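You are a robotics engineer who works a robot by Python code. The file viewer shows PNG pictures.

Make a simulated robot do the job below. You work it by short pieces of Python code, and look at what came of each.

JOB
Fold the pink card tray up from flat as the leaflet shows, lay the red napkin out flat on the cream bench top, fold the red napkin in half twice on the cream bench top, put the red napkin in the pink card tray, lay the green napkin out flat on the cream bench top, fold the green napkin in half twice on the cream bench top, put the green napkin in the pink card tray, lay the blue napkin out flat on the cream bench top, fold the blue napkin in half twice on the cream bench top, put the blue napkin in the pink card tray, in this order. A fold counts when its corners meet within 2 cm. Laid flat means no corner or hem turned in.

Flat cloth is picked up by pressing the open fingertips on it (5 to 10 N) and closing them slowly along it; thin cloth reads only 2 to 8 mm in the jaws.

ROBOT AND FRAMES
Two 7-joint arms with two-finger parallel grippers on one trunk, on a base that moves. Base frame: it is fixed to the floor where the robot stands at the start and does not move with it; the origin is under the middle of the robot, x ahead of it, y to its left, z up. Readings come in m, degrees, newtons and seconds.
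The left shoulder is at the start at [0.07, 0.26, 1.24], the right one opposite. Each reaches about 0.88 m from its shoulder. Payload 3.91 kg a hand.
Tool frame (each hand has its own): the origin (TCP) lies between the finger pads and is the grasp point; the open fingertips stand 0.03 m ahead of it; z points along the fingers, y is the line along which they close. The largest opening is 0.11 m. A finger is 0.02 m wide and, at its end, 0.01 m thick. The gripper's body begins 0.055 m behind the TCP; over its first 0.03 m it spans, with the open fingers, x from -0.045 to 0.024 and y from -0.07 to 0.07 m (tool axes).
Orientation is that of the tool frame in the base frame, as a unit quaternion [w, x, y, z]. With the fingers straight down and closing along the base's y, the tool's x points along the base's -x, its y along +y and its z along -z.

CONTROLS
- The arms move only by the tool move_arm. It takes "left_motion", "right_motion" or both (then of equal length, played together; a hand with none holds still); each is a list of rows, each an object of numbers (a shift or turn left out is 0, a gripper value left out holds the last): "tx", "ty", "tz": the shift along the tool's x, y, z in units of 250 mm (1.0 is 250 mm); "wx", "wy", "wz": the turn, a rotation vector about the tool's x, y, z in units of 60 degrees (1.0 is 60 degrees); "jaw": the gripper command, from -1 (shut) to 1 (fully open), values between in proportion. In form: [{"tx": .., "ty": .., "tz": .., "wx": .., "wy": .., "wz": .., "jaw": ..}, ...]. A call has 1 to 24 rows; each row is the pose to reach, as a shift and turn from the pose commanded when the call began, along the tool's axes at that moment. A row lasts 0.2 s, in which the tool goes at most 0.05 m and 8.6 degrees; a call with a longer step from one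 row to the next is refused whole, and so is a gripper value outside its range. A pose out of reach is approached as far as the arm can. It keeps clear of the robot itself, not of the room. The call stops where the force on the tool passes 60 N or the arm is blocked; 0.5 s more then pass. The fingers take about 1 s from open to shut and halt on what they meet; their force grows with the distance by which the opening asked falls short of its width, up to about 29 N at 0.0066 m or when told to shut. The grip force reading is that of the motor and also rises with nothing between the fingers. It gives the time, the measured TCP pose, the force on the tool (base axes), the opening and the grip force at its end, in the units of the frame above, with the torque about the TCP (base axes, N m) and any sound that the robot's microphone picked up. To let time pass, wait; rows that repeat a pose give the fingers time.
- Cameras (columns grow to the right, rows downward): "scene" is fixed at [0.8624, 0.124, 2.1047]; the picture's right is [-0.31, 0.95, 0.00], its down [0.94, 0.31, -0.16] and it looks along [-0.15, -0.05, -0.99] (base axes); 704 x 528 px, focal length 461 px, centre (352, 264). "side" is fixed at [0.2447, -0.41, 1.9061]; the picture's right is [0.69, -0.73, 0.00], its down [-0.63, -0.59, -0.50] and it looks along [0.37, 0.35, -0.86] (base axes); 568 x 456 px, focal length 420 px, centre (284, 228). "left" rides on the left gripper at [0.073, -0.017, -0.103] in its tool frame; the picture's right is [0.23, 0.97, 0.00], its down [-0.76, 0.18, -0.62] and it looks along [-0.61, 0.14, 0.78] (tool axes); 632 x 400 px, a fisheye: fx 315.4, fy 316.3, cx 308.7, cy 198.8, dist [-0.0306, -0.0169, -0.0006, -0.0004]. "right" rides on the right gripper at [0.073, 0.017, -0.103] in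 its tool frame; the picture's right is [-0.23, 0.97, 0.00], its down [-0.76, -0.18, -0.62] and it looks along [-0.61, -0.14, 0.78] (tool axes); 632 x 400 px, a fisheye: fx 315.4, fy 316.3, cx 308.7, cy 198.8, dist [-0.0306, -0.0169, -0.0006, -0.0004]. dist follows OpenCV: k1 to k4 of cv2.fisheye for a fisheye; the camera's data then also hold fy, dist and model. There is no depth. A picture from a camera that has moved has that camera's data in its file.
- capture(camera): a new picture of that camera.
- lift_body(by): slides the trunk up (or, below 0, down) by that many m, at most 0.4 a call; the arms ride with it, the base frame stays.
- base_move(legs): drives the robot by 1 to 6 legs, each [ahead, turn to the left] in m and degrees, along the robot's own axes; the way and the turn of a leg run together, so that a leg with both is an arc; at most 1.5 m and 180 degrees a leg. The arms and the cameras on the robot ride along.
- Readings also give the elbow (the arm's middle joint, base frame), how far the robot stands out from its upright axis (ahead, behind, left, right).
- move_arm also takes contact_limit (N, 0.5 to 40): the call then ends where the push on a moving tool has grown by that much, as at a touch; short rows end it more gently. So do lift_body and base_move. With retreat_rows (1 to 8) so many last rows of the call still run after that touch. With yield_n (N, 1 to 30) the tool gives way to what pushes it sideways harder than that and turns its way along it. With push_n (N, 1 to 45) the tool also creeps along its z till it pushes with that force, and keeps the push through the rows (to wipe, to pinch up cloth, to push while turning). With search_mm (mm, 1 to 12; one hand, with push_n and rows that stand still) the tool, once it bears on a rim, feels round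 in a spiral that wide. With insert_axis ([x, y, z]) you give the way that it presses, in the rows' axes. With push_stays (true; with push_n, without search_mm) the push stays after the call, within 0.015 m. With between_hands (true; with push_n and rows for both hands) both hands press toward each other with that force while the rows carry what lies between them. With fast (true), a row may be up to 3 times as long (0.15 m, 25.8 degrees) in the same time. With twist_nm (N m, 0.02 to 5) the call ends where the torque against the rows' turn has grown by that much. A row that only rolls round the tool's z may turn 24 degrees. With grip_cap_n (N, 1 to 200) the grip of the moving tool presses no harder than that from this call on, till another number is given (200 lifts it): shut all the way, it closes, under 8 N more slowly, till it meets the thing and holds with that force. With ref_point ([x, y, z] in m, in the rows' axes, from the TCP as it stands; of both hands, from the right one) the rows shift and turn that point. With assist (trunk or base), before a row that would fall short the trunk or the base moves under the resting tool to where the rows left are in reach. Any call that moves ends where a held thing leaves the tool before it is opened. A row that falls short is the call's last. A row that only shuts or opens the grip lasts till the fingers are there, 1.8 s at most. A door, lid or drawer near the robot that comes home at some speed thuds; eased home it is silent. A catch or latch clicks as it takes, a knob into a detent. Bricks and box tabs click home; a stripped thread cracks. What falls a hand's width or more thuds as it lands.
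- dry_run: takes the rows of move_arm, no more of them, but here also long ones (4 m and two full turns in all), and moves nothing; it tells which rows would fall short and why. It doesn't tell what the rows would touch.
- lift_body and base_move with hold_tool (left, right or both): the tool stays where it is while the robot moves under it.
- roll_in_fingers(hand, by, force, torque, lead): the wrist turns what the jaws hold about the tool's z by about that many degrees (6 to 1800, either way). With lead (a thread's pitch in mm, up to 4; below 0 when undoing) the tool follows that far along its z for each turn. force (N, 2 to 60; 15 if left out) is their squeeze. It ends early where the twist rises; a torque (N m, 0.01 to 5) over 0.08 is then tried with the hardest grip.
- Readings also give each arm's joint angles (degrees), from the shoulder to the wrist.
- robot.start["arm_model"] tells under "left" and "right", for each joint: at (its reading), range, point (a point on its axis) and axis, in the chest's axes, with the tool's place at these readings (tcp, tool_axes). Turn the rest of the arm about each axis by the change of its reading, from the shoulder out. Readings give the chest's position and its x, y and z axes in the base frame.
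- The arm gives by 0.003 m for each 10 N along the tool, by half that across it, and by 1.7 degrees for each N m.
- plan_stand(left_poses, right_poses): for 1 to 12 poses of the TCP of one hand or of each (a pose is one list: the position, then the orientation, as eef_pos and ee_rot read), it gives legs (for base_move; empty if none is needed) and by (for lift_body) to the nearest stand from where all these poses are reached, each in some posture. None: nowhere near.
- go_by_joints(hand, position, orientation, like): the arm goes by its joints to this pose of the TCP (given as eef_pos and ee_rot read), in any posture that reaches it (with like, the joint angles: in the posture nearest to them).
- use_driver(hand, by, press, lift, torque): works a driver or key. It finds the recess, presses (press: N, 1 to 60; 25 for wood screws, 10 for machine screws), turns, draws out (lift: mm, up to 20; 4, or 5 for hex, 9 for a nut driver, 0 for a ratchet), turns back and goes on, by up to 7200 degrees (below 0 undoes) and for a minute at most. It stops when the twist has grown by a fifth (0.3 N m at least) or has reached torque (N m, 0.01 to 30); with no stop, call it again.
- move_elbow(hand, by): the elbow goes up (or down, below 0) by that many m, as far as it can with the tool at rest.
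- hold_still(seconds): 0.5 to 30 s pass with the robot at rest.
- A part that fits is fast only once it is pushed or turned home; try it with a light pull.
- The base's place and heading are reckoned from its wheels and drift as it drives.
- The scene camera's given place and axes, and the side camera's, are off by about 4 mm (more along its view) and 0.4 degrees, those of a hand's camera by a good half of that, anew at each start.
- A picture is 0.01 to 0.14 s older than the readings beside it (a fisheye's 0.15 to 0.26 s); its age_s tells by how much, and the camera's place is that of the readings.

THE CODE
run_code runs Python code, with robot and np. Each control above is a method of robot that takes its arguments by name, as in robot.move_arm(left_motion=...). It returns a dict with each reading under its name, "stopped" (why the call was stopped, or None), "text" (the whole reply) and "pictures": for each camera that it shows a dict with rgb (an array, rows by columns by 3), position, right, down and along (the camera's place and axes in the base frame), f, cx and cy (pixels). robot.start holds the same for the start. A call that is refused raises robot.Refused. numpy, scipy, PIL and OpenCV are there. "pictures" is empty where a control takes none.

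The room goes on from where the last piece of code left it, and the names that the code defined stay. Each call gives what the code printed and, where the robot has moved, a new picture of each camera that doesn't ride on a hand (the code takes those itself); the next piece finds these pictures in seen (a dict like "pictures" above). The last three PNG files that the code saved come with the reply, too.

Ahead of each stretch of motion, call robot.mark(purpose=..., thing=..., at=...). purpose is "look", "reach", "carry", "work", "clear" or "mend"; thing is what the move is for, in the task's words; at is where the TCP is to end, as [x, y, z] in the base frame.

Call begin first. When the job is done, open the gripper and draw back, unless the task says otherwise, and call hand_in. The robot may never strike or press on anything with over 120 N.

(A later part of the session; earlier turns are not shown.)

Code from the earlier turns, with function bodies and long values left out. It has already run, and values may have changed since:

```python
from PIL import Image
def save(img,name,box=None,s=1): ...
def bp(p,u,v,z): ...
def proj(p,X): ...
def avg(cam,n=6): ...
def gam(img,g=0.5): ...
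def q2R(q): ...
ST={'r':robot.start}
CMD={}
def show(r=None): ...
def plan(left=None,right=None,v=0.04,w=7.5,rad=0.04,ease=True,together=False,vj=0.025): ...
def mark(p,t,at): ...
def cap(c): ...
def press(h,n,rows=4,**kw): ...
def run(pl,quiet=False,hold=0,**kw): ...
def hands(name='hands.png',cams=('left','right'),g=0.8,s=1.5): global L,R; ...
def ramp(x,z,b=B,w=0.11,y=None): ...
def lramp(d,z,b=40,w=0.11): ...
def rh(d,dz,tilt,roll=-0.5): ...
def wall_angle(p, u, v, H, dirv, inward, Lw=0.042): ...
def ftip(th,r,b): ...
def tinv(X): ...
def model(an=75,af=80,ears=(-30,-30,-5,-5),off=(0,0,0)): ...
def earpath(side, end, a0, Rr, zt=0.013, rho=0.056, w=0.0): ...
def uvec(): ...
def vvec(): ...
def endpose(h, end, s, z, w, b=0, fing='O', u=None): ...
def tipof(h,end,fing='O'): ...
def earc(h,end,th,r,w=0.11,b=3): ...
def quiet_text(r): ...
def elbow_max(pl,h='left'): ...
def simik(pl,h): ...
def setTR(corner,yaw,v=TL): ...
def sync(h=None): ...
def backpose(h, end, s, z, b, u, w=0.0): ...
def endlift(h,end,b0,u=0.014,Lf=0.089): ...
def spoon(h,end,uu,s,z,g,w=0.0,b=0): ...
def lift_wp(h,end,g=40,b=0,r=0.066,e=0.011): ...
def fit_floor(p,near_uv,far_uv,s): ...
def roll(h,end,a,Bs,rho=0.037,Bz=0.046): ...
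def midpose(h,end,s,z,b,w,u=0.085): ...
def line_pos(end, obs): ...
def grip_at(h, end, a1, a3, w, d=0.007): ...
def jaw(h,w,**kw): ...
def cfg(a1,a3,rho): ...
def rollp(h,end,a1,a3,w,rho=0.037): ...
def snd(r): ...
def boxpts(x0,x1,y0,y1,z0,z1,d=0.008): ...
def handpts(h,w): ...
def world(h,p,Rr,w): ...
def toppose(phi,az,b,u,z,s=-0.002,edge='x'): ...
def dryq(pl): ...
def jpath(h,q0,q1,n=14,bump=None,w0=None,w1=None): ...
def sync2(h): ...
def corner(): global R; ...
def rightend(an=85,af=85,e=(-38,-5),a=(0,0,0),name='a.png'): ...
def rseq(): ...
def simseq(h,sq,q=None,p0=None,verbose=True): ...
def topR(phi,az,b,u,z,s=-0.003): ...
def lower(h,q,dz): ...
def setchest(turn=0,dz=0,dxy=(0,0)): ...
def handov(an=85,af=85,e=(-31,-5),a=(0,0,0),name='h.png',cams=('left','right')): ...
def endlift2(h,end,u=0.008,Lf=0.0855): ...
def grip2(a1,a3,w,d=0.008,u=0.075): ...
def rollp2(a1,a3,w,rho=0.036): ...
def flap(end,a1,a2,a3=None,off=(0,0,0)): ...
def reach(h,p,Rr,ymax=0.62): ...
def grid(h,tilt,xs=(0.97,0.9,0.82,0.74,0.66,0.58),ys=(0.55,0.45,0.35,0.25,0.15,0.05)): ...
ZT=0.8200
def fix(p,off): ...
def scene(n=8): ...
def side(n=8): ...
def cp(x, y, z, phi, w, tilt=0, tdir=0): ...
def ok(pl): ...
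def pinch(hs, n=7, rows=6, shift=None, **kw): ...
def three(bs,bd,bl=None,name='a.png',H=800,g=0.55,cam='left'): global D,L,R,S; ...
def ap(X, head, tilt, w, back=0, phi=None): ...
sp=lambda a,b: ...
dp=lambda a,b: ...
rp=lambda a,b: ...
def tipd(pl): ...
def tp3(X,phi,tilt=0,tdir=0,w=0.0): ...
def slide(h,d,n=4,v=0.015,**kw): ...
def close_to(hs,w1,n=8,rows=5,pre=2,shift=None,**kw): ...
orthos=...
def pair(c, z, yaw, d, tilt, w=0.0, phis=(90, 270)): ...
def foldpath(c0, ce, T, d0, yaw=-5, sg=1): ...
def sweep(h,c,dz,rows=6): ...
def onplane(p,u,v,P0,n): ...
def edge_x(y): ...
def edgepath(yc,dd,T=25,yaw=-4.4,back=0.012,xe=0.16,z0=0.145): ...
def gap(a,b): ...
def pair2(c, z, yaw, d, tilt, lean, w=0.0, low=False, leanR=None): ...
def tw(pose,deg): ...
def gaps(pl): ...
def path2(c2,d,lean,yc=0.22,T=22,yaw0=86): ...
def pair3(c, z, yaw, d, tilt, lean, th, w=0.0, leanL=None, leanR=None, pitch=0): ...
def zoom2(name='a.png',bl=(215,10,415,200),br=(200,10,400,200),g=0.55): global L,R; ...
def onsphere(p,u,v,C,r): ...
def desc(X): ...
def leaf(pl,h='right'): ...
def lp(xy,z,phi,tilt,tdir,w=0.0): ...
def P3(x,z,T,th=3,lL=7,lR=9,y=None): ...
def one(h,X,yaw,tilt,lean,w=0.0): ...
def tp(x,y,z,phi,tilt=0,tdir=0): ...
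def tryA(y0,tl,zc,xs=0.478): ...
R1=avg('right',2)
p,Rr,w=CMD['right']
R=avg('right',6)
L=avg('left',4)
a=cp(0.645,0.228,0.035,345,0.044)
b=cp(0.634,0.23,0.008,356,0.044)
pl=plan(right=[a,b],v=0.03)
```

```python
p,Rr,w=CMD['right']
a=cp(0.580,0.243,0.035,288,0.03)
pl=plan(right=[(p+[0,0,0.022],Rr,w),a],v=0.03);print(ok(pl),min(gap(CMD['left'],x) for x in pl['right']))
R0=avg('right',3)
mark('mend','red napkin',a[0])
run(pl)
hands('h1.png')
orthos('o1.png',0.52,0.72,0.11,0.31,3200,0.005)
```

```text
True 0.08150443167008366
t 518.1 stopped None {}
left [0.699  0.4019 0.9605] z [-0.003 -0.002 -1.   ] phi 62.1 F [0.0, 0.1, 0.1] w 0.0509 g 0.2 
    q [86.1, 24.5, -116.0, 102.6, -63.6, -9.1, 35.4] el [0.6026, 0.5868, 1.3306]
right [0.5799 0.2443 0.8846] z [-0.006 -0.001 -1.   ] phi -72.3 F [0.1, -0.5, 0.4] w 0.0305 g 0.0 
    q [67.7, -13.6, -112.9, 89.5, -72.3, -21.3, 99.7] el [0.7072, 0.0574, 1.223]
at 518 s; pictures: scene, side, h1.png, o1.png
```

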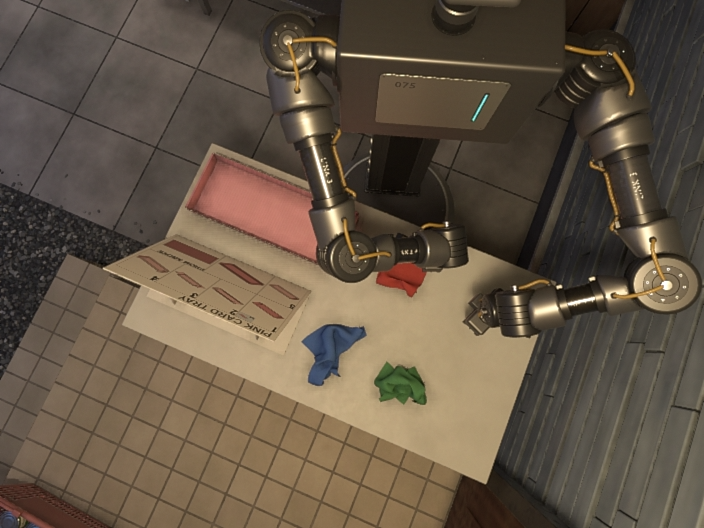

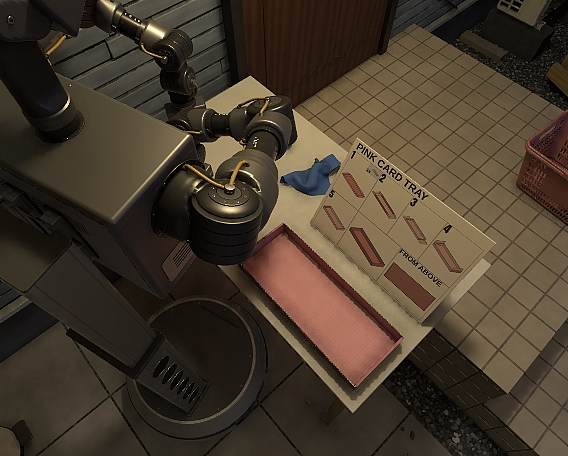

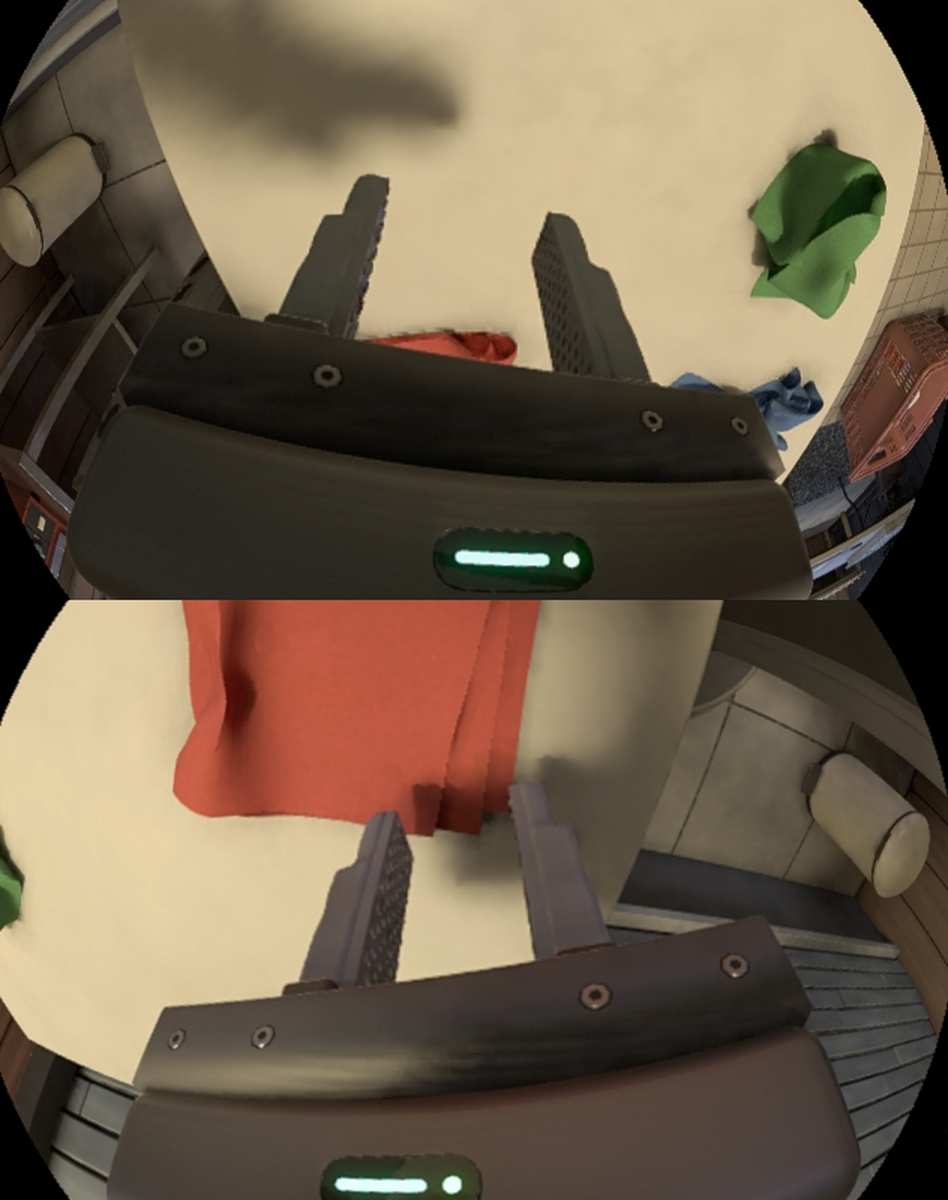

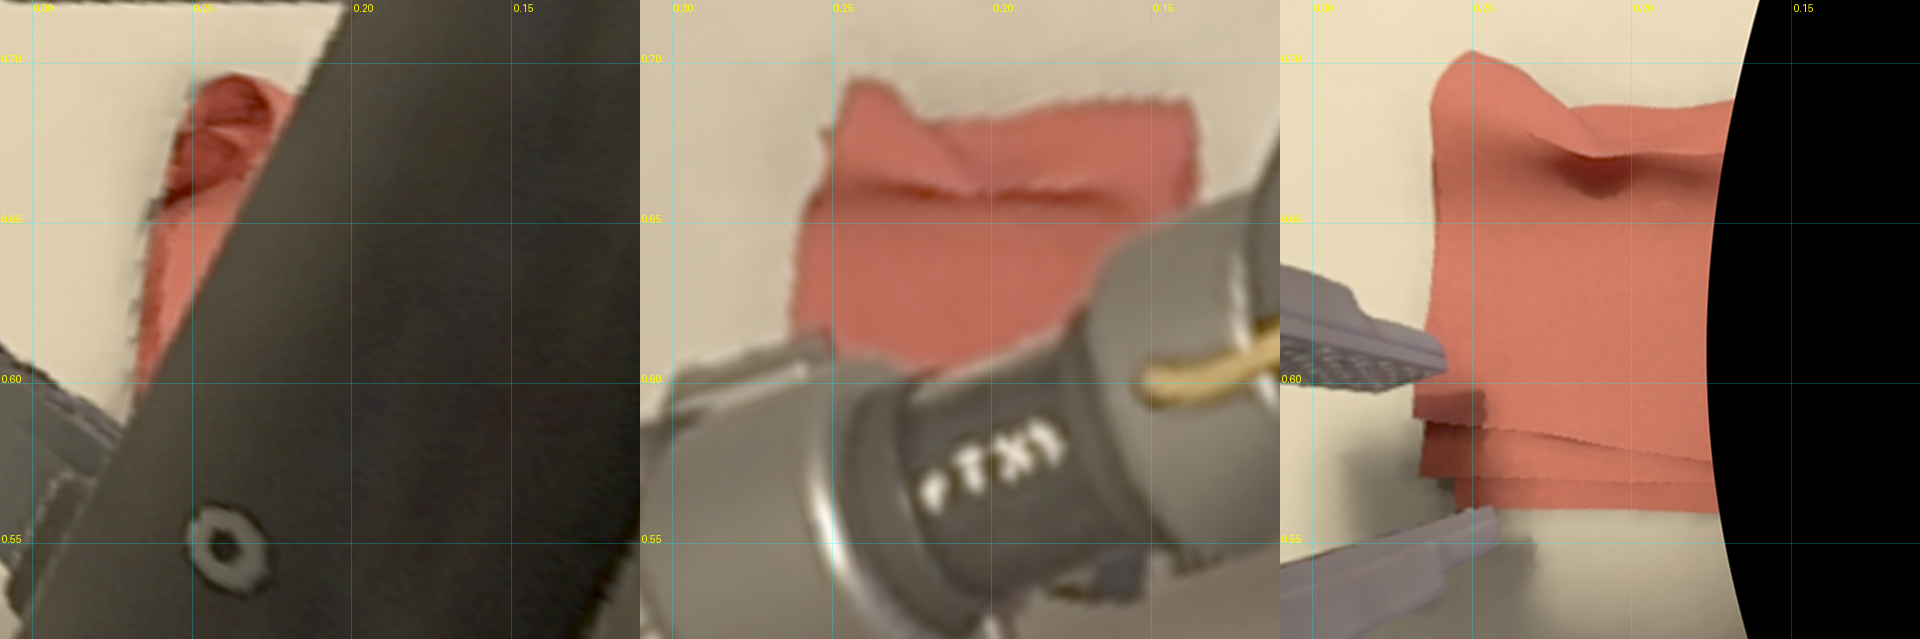

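```python
r=ST['r'];P=np.array(r['right_eef_pos']);Rq=q2R(r['right_ee_rot']);w=r['right_width']
im=Image.fromarray(gam(avg('right',4)['rgb'],0.6)).crop((220,90,400,200)).resize((1800,1100),Image.LANCZOS)
from PIL import ImageDraw
dr=ImageDraw.Draw(im)
for sy in (-1,1):
    pts=[proj(R,P+Rq.apply([sx*0.01,sy*(w/2+t),0.03])) for sx,t in ((1,0),(-1,0),(-1,0.01),(1,0.01),(1,0))]
    dr.line([((u_-220+.5)*10,(v_-90+.5)*10) for u_,v_ in pts],fill='cyan',width=2)
im.save('z1.png')
for nm,a_,b_ in (('bottom',(435/1.5,362/1.5),None),):
    print(bp(R0,*a_,ZT+0.003))
```

```text
[0.5525 0.2542 0.823 ]
at 518 s; pictures: z1.png
```

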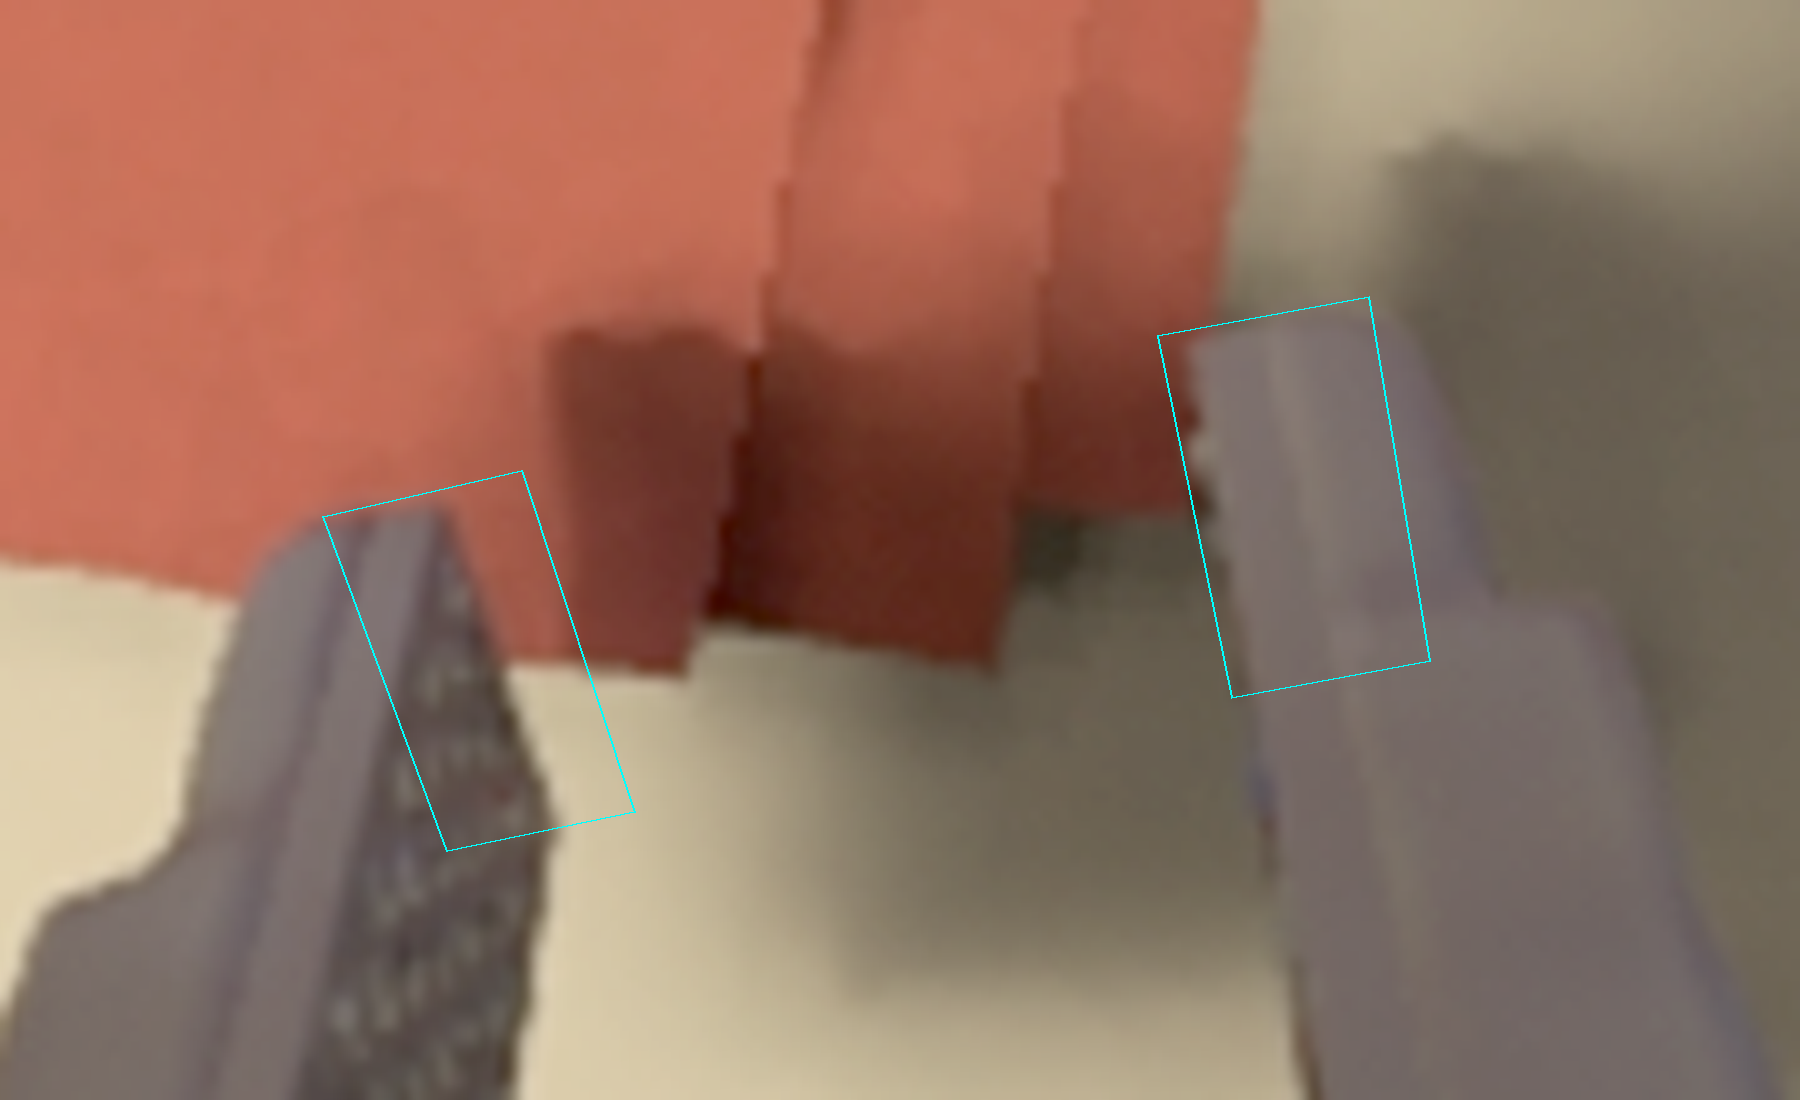

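```python
u=np.array([np.cos(np.radians(12)),np.sin(np.radians(12)),0])
a=cp(0.5835,0.243,0.018,282,0.026,3,12);b=cp(0.5835,0.243,0.006,282,0.026,3,12)
mark('mend','red napkin',b[0])
run(plan(right=[a,b],v=0.015),quiet=True)
press('right',8,rows=3)
R1=avg('right',3)
close_to('right',0.008,n=8,rows=5,pre=0,shift={'right':-u*0.009})
show()
hands('h1.png')
save(gam(R1['rgb'],0.7),'z0.png',(100,0,450,250),4)
```

```text
>> stops so far: 2, the hardest at 84 N
t 521.6 stopped None {}
left [0.7002 0.4003 0.9609] z [-0.003 -0.002 -1.   ] phi 62.1 F [-0.1, -0.4, 0.4] w 0.0509 g 0.1 
    q [86.1, 24.5, -116.0, 102.6, -63.6, -9.1, 35.4] el [0.6026, 0.5868, 1.3306]
right [0.5752 0.2425 0.8536] z [ 0.054  0.013 -0.998] phi -78.1 F [2.3, 0.6, 8.8] w 0.008 g 2.4 
    q [63.4, -14.4, -115.6, 86.3, -70.6, -27.6, 103.9] el [0.6913, 0.059, 1.1981]
at 522 s; pictures: scene, side, h1.png, z0.png
```

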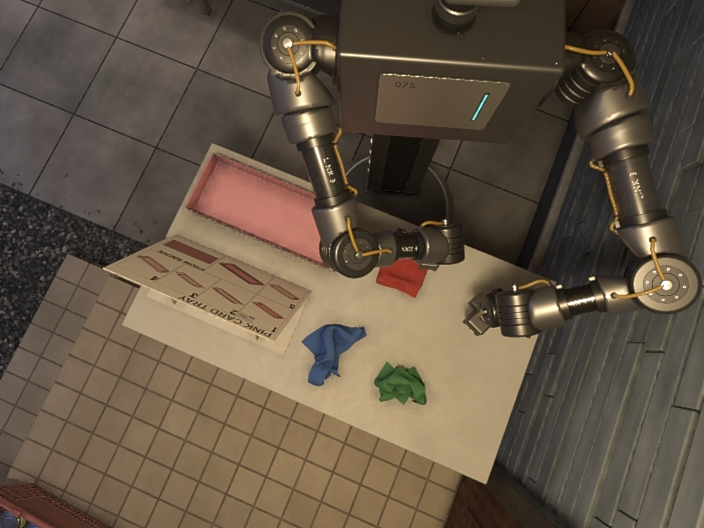

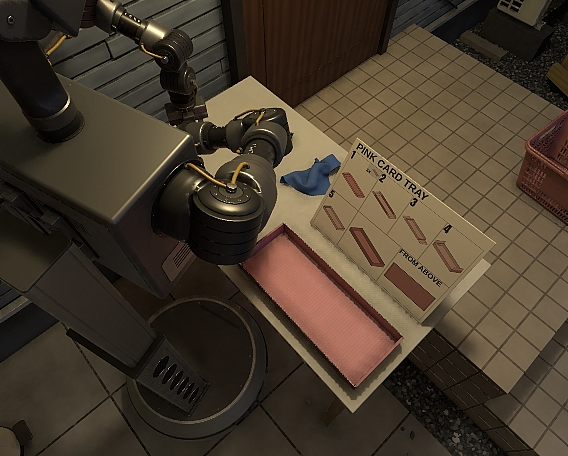

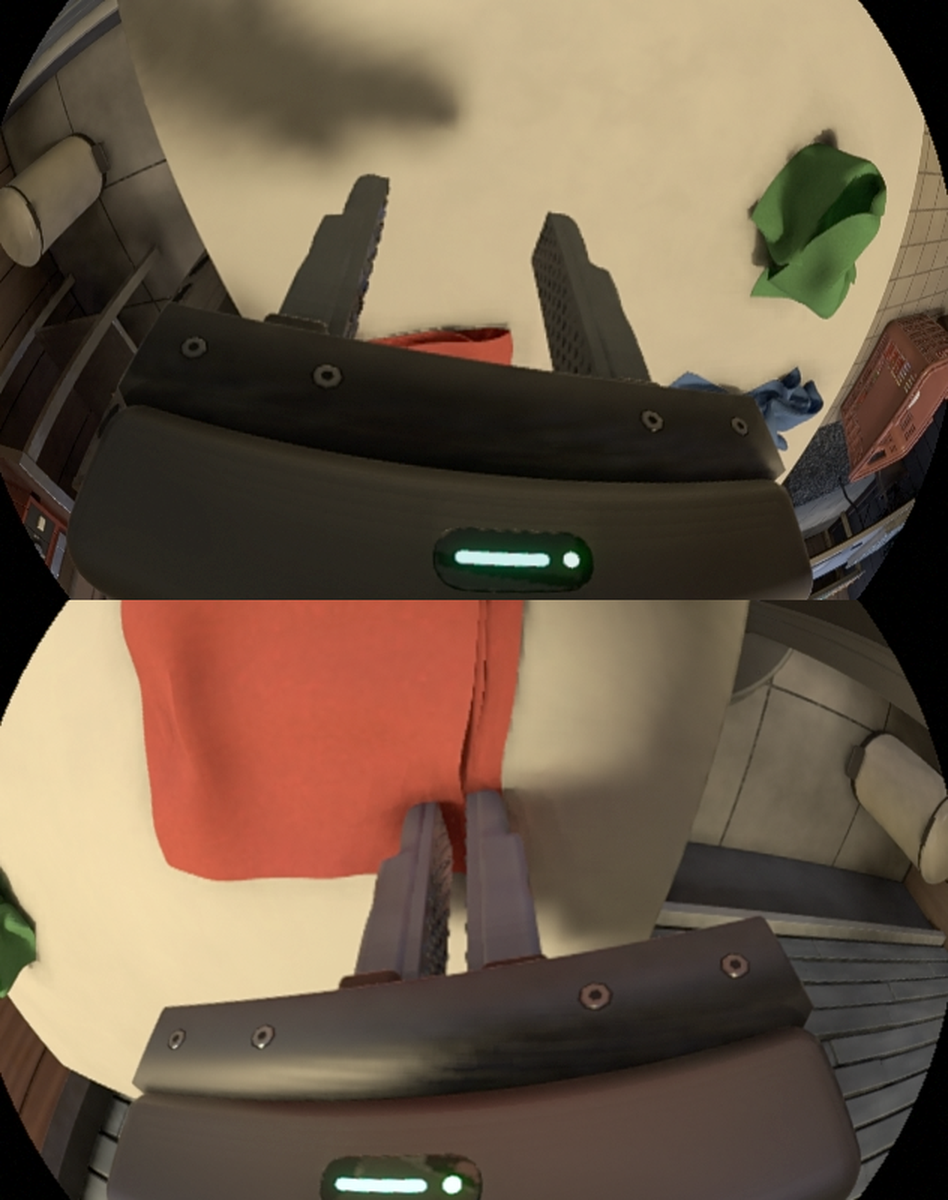

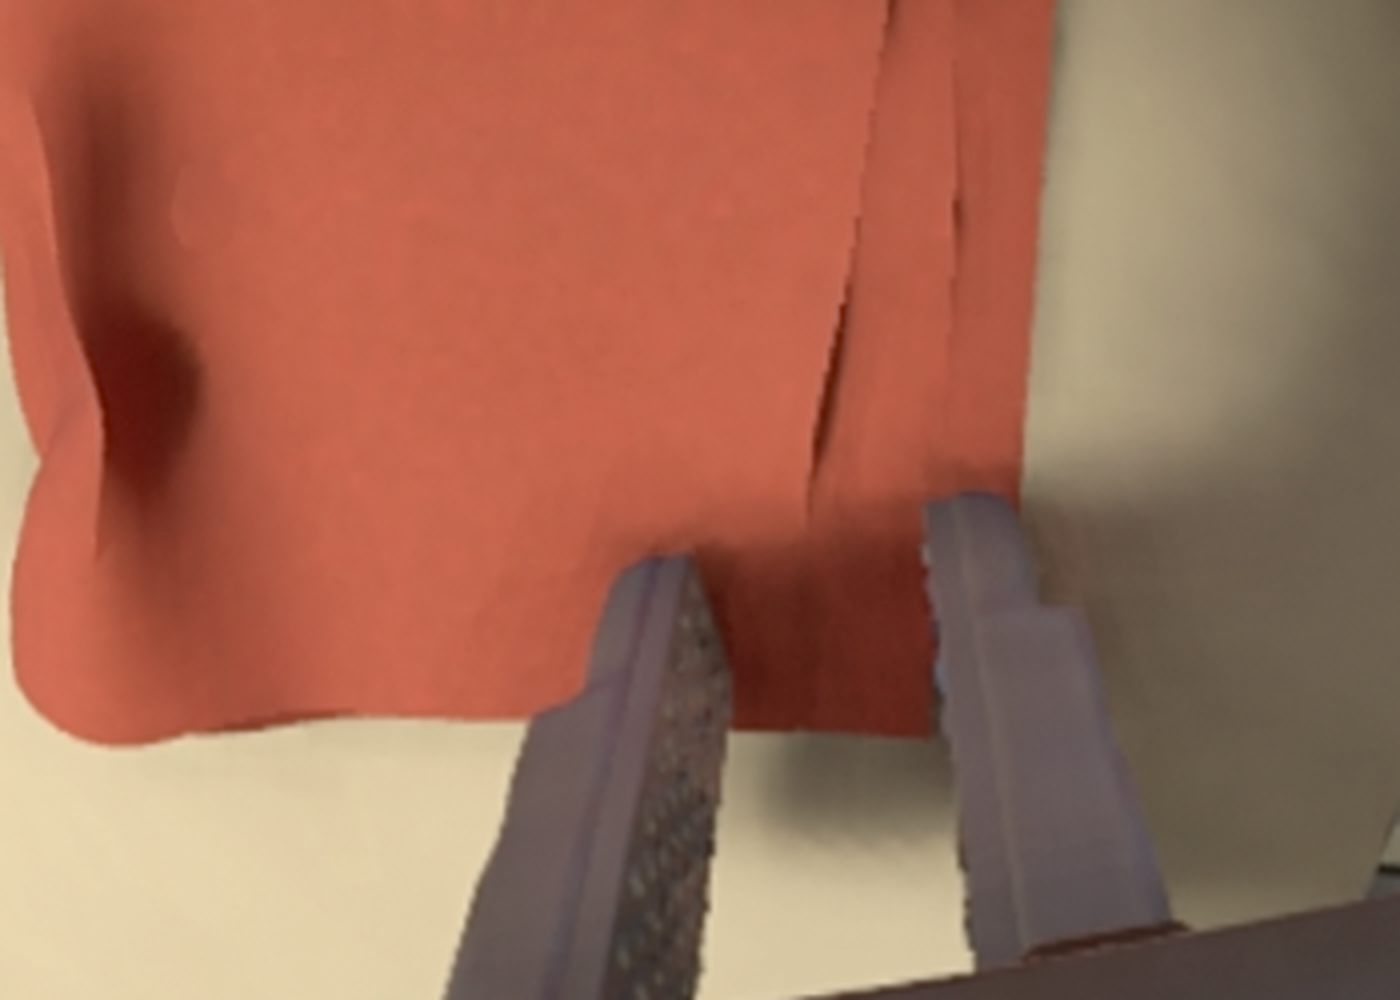

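```python
p,Rr,w=CMD['right']
a=cp(0.676,0.19,0.04,357,0.046)
pl=plan(right=[(p+[0,0,0.022],Rr,0.010),a],v=0.035,rad=0.02);print(ok(pl),min(gap(CMD['left'],x) for x in pl['right']))
mark('reach','red napkin',a[0])
run(pl)
hands('h1.png')
orthos('o1.png',0.53,0.73,0.10,0.30,3200,0.006)
```

```text
True 0.08773902489594657
t 524.6 stopped None {}
left [0.7003 0.4004 0.9608] z [-0.003 -0.002 -1.   ] phi 62.1 F [0.3, 0.3, 0.0] w 0.0509 g 0.0 
    q [86.3, 24.6, -115.9, 102.8, -63.8, -8.9, 35.6] el [0.6062, 0.5862, 1.334]
right [0.6745 0.1892 0.8886] z [-0.004 -0.006 -1.   ] phi -3.2 F [-0.6, -0.2, -0.2] w 0.0461 g 0.0 
    q [79.1, -4.6, -123.2, 92.3, -58.2, -11.9, 23.5] el [0.7532, 0.0094, 1.2824]
at 525 s; pictures: scene, side, h1.png, o1.png
```

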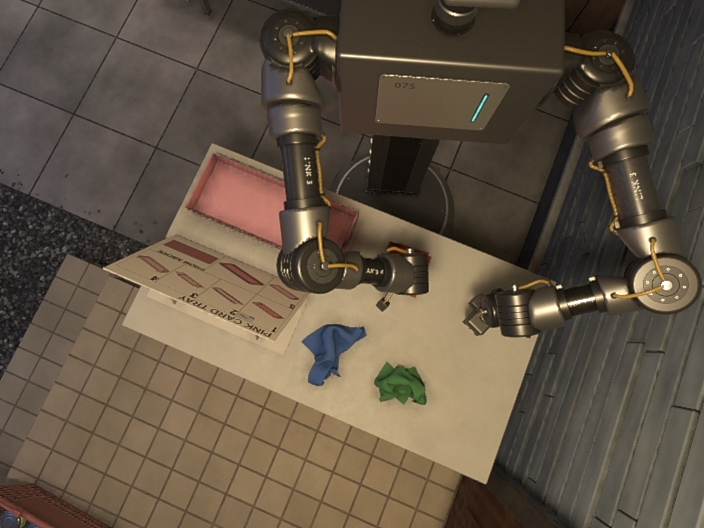

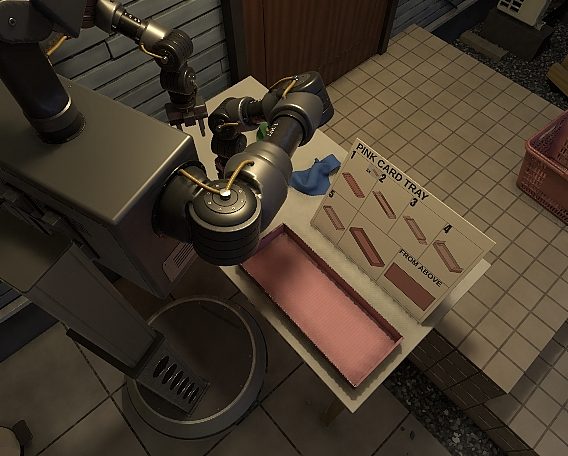

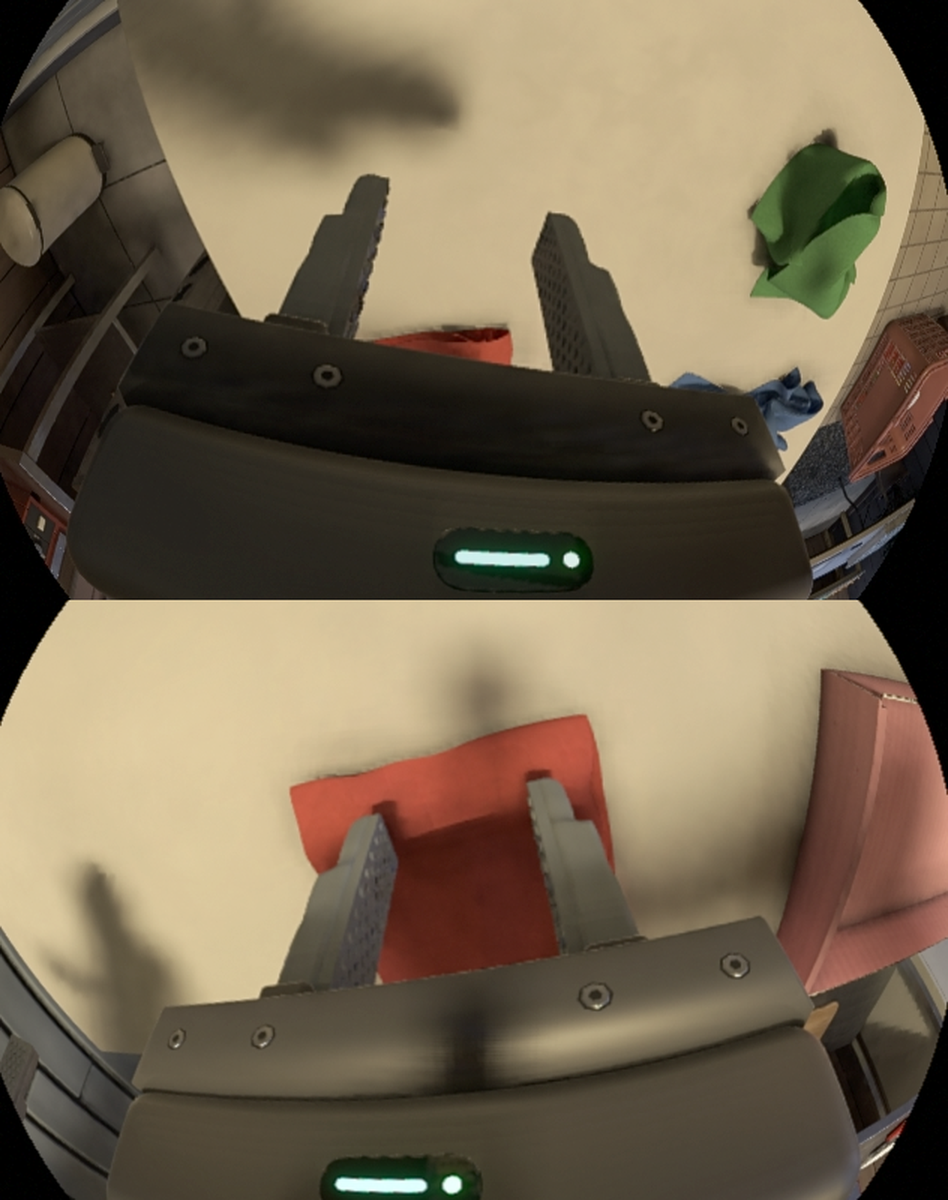

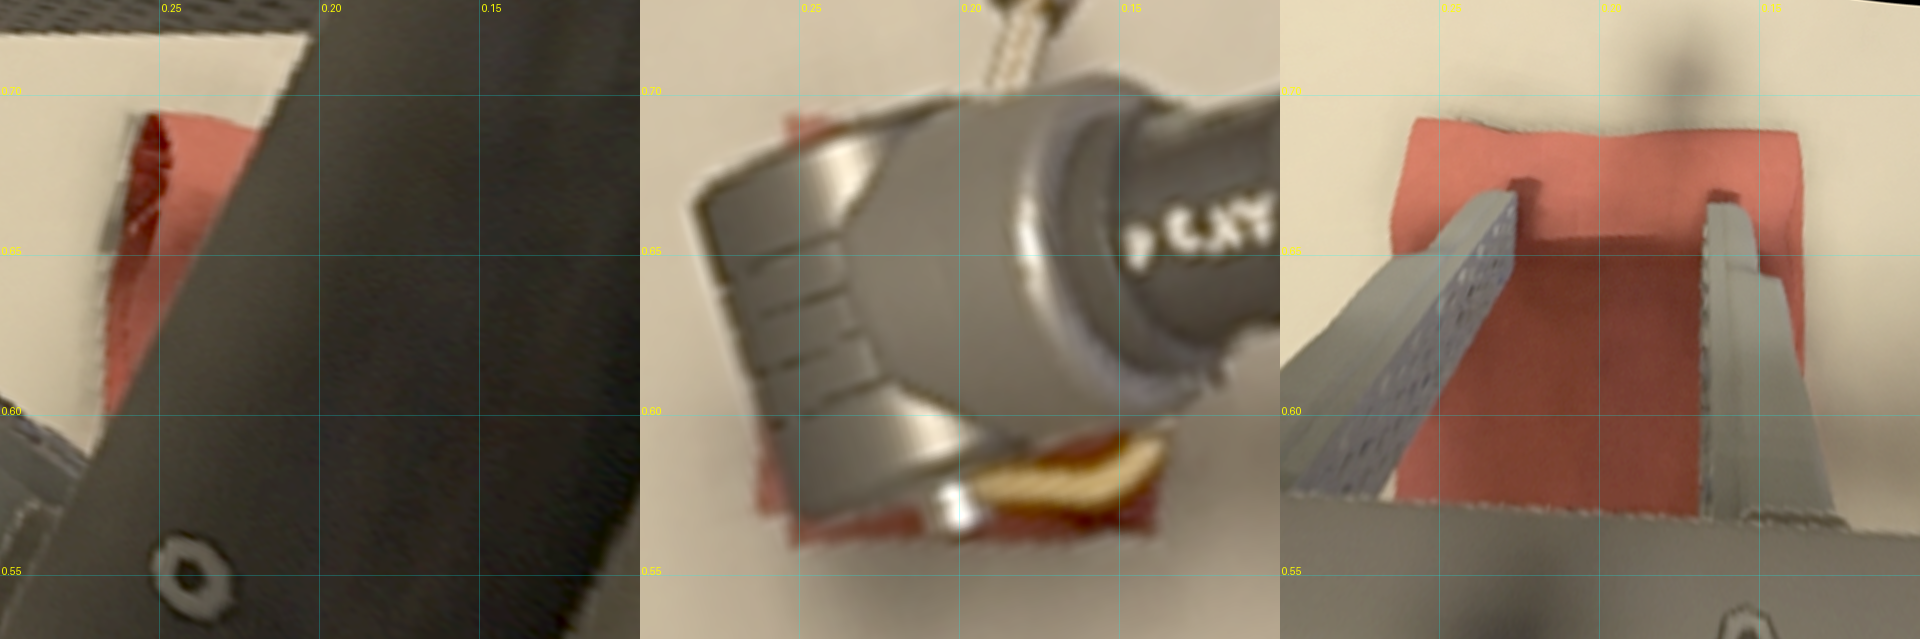

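```python
b=cp(0.6795,0.187,0.007,359,0.048)
mark('reach','red napkin',b[0])
run(plan(right=[cp(0.679,0.187,0.02,359,0.048),b],v=0.02),quiet=True)
press('right',8,rows=3)
R1=avg('right',3)
pinch('right',n=8,rows=7)
show()
hands('h1.png')
save(gam(R1['rgb'],0.7),'z0.png',(150,0,470,250),4)
```

```text
>> stops so far: 2, the hardest at 84 N
t 530.2 stopped None {}
left [0.6998 0.4003 0.9611] z [-0.003 -0.002 -1.   ] phi 62.1 F [-0.2, 0.0, -0.1] w 0.0509 g 0.0 
    q [86.1, 24.5, -116.0, 102.6, -63.6, -9.1, 35.4] el [0.603, 0.586, 1.3332]
right [0.6774 0.1861 0.8538] z [-0.004 -0.01  -1.   ] phi -0.9 F [0.1, -1.9, 9.4] w 0.0017 g 29.1 
    q [75.3, -5.6, -126.7, 86.3, -54.6, -12.3, 17.3] el [0.7481, 0.0129, 1.2587]
at 530 s; pictures: scene, side, h1.png, z0.png
```

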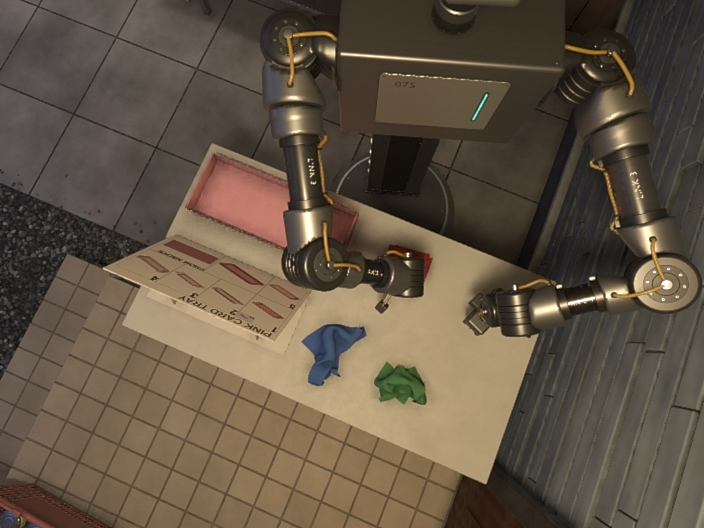

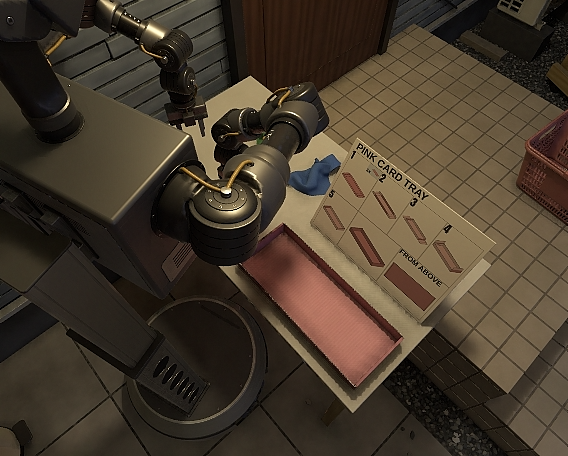

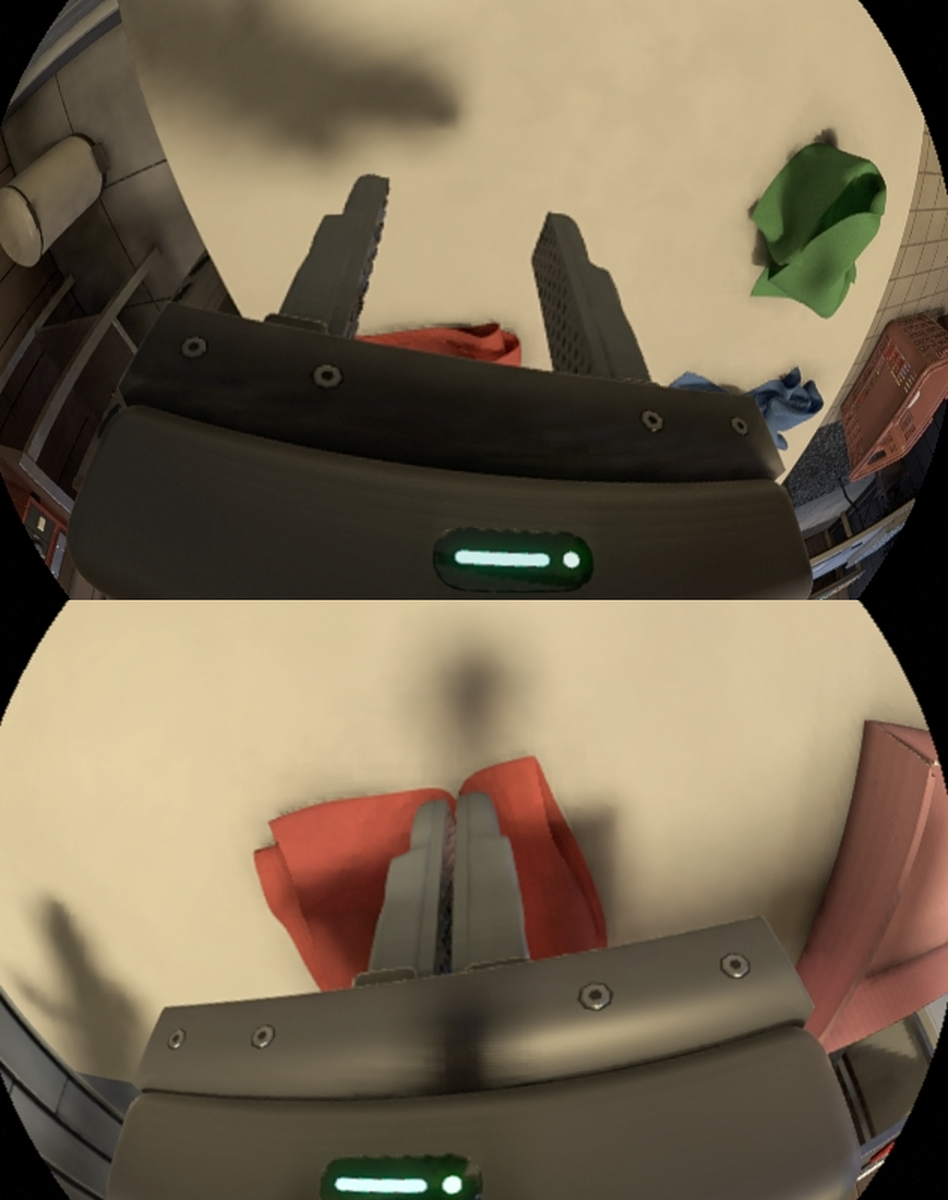

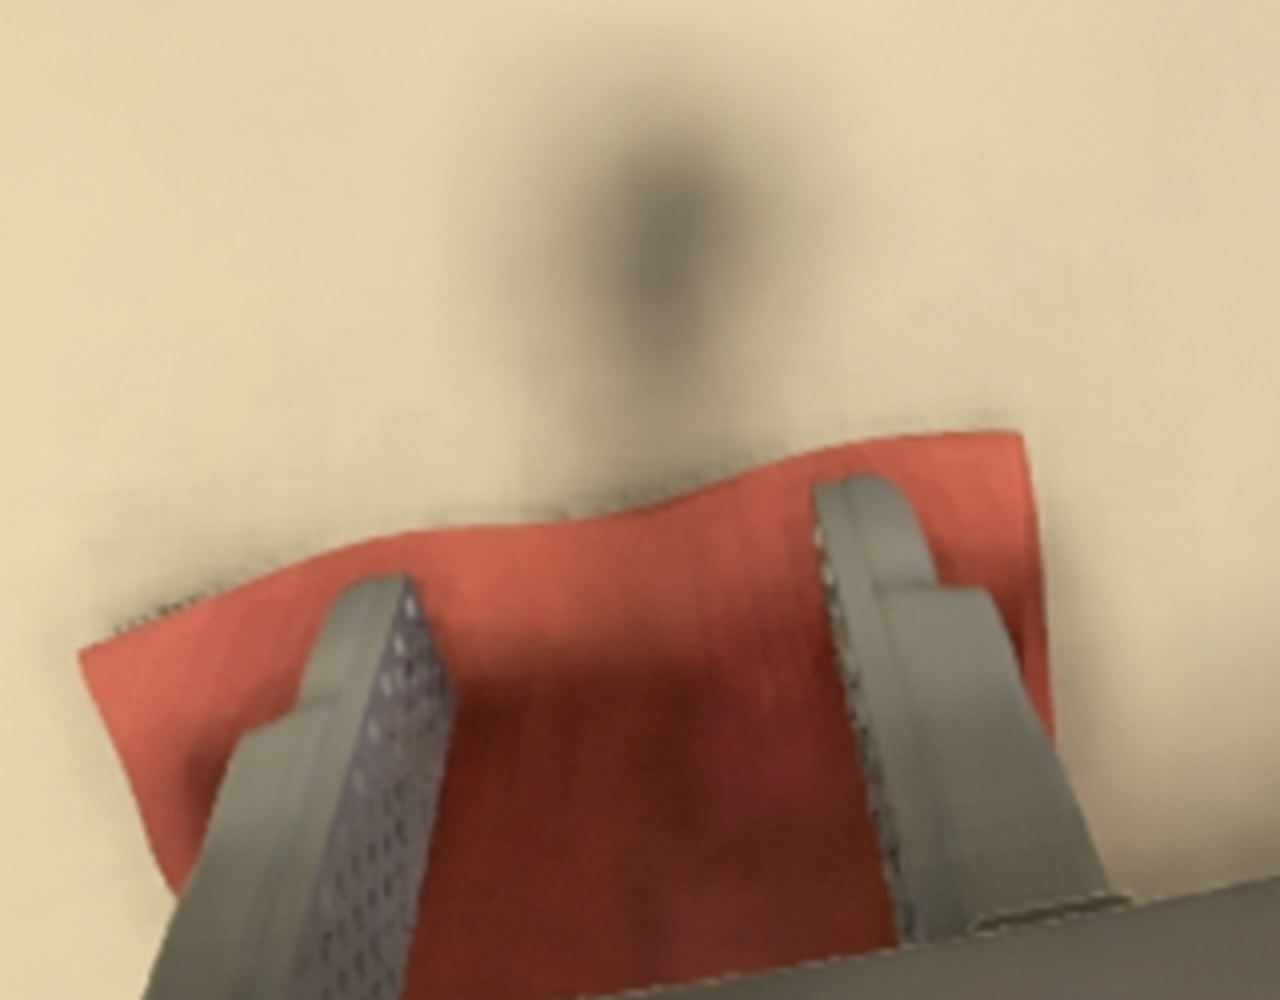

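```python
zoom2('z1.png',bl=(230,190,360,260),br=(150,80,430,270))
orthos('o1.png',0.53,0.73,0.10,0.30,3200,0.006)
```

```text
at 530 s; pictures: z1.png, o1.png
```

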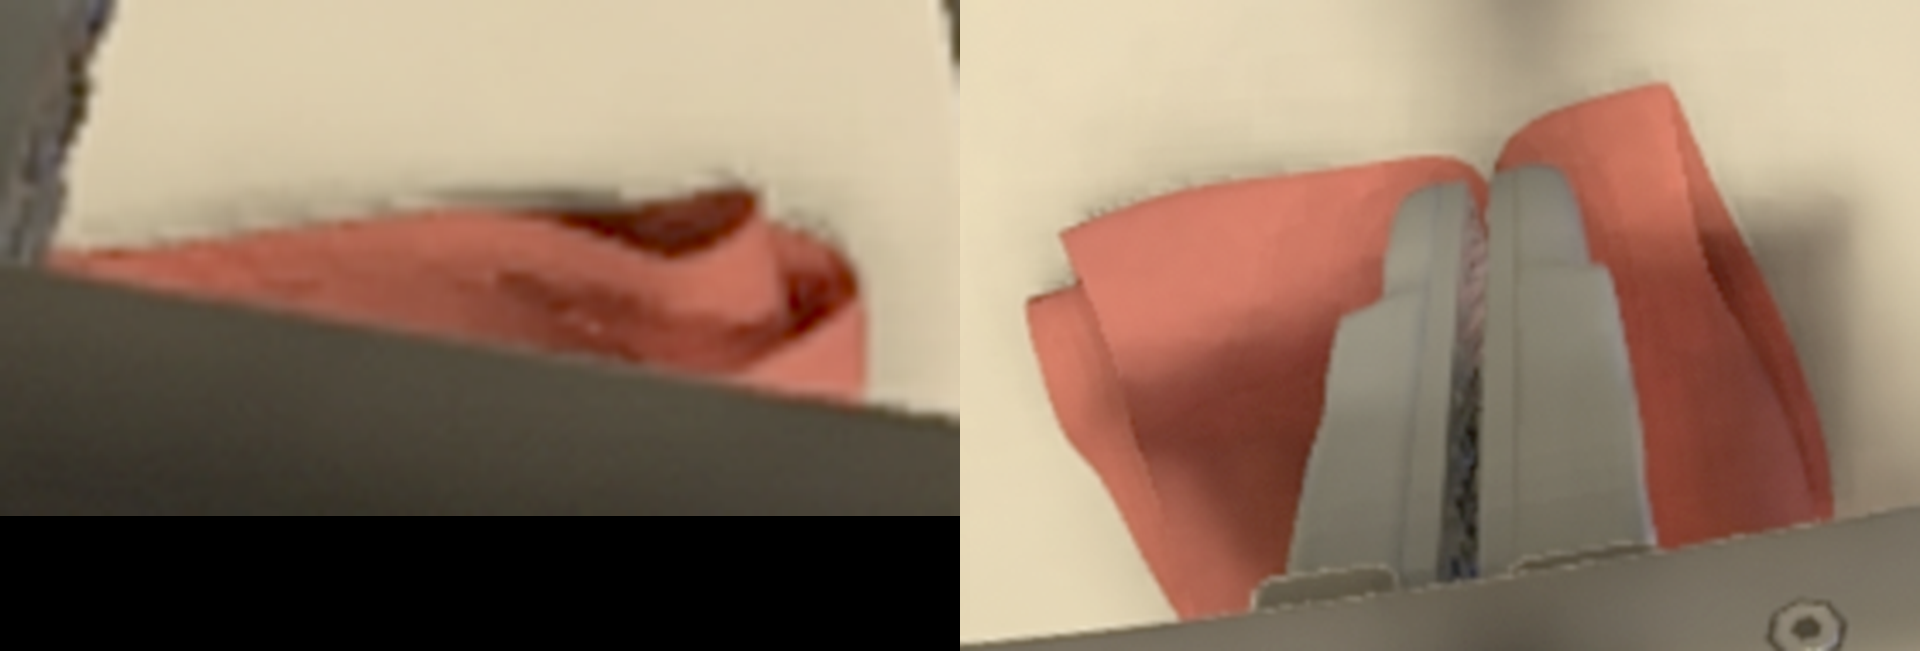

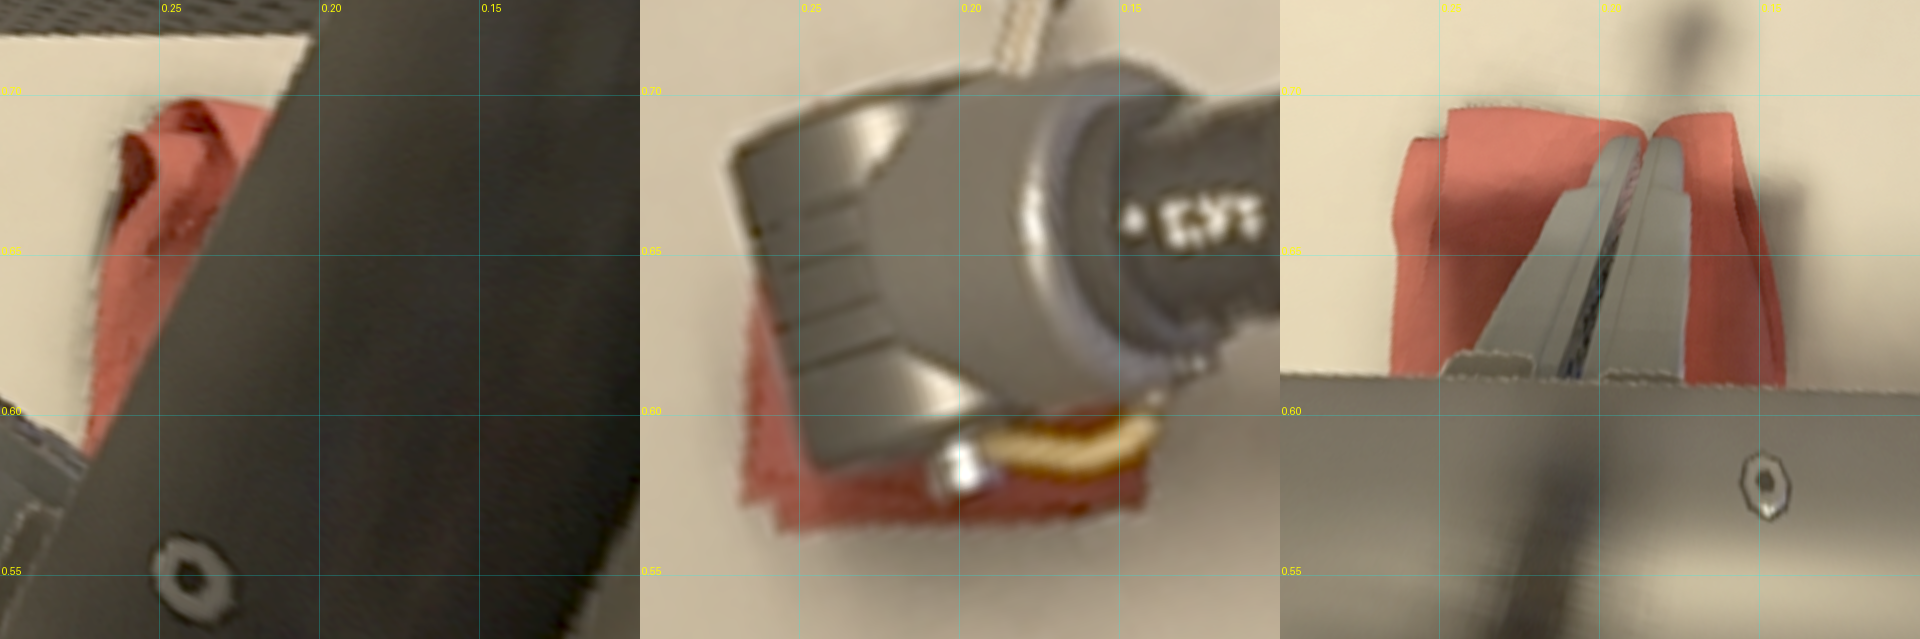

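```python
a=tp(0.672,0.184,0.03,359,-5,0);b=tp(0.655,0.178,0.075,356,-15,-4)
mark('carry','red napkin',b[0])
run(plan(right=[a,b],v=0.02))
hands('h1.png')
orthos('o1.png',0.53,0.73,0.10,0.30,3200,0.006)
```

```text
t 531.7 stopped None {}
left [0.7003 0.4003 0.9609] z [-0.003 -0.002 -1.   ] phi 62.1 F [0.9, -0.2, 0.6] w 0.0509 g 0.1 
    q [86.1, 24.5, -116.0, 102.6, -63.6, -9.1, 35.4] el [0.603, 0.586, 1.3332]
right [0.6639 0.1765 0.9233] z [-0.253  0.019 -0.967] phi -4.3 F [0.9, -0.1, 0.0] w 0.0017 g 28.8 
    q [80.7, 2.0, -118.2, 93.8, -57.3, 2.9, 18.7] el [0.7706, -0.0295, 1.2967]
at 532 s; pictures: scene, side, h1.png, o1.png
```

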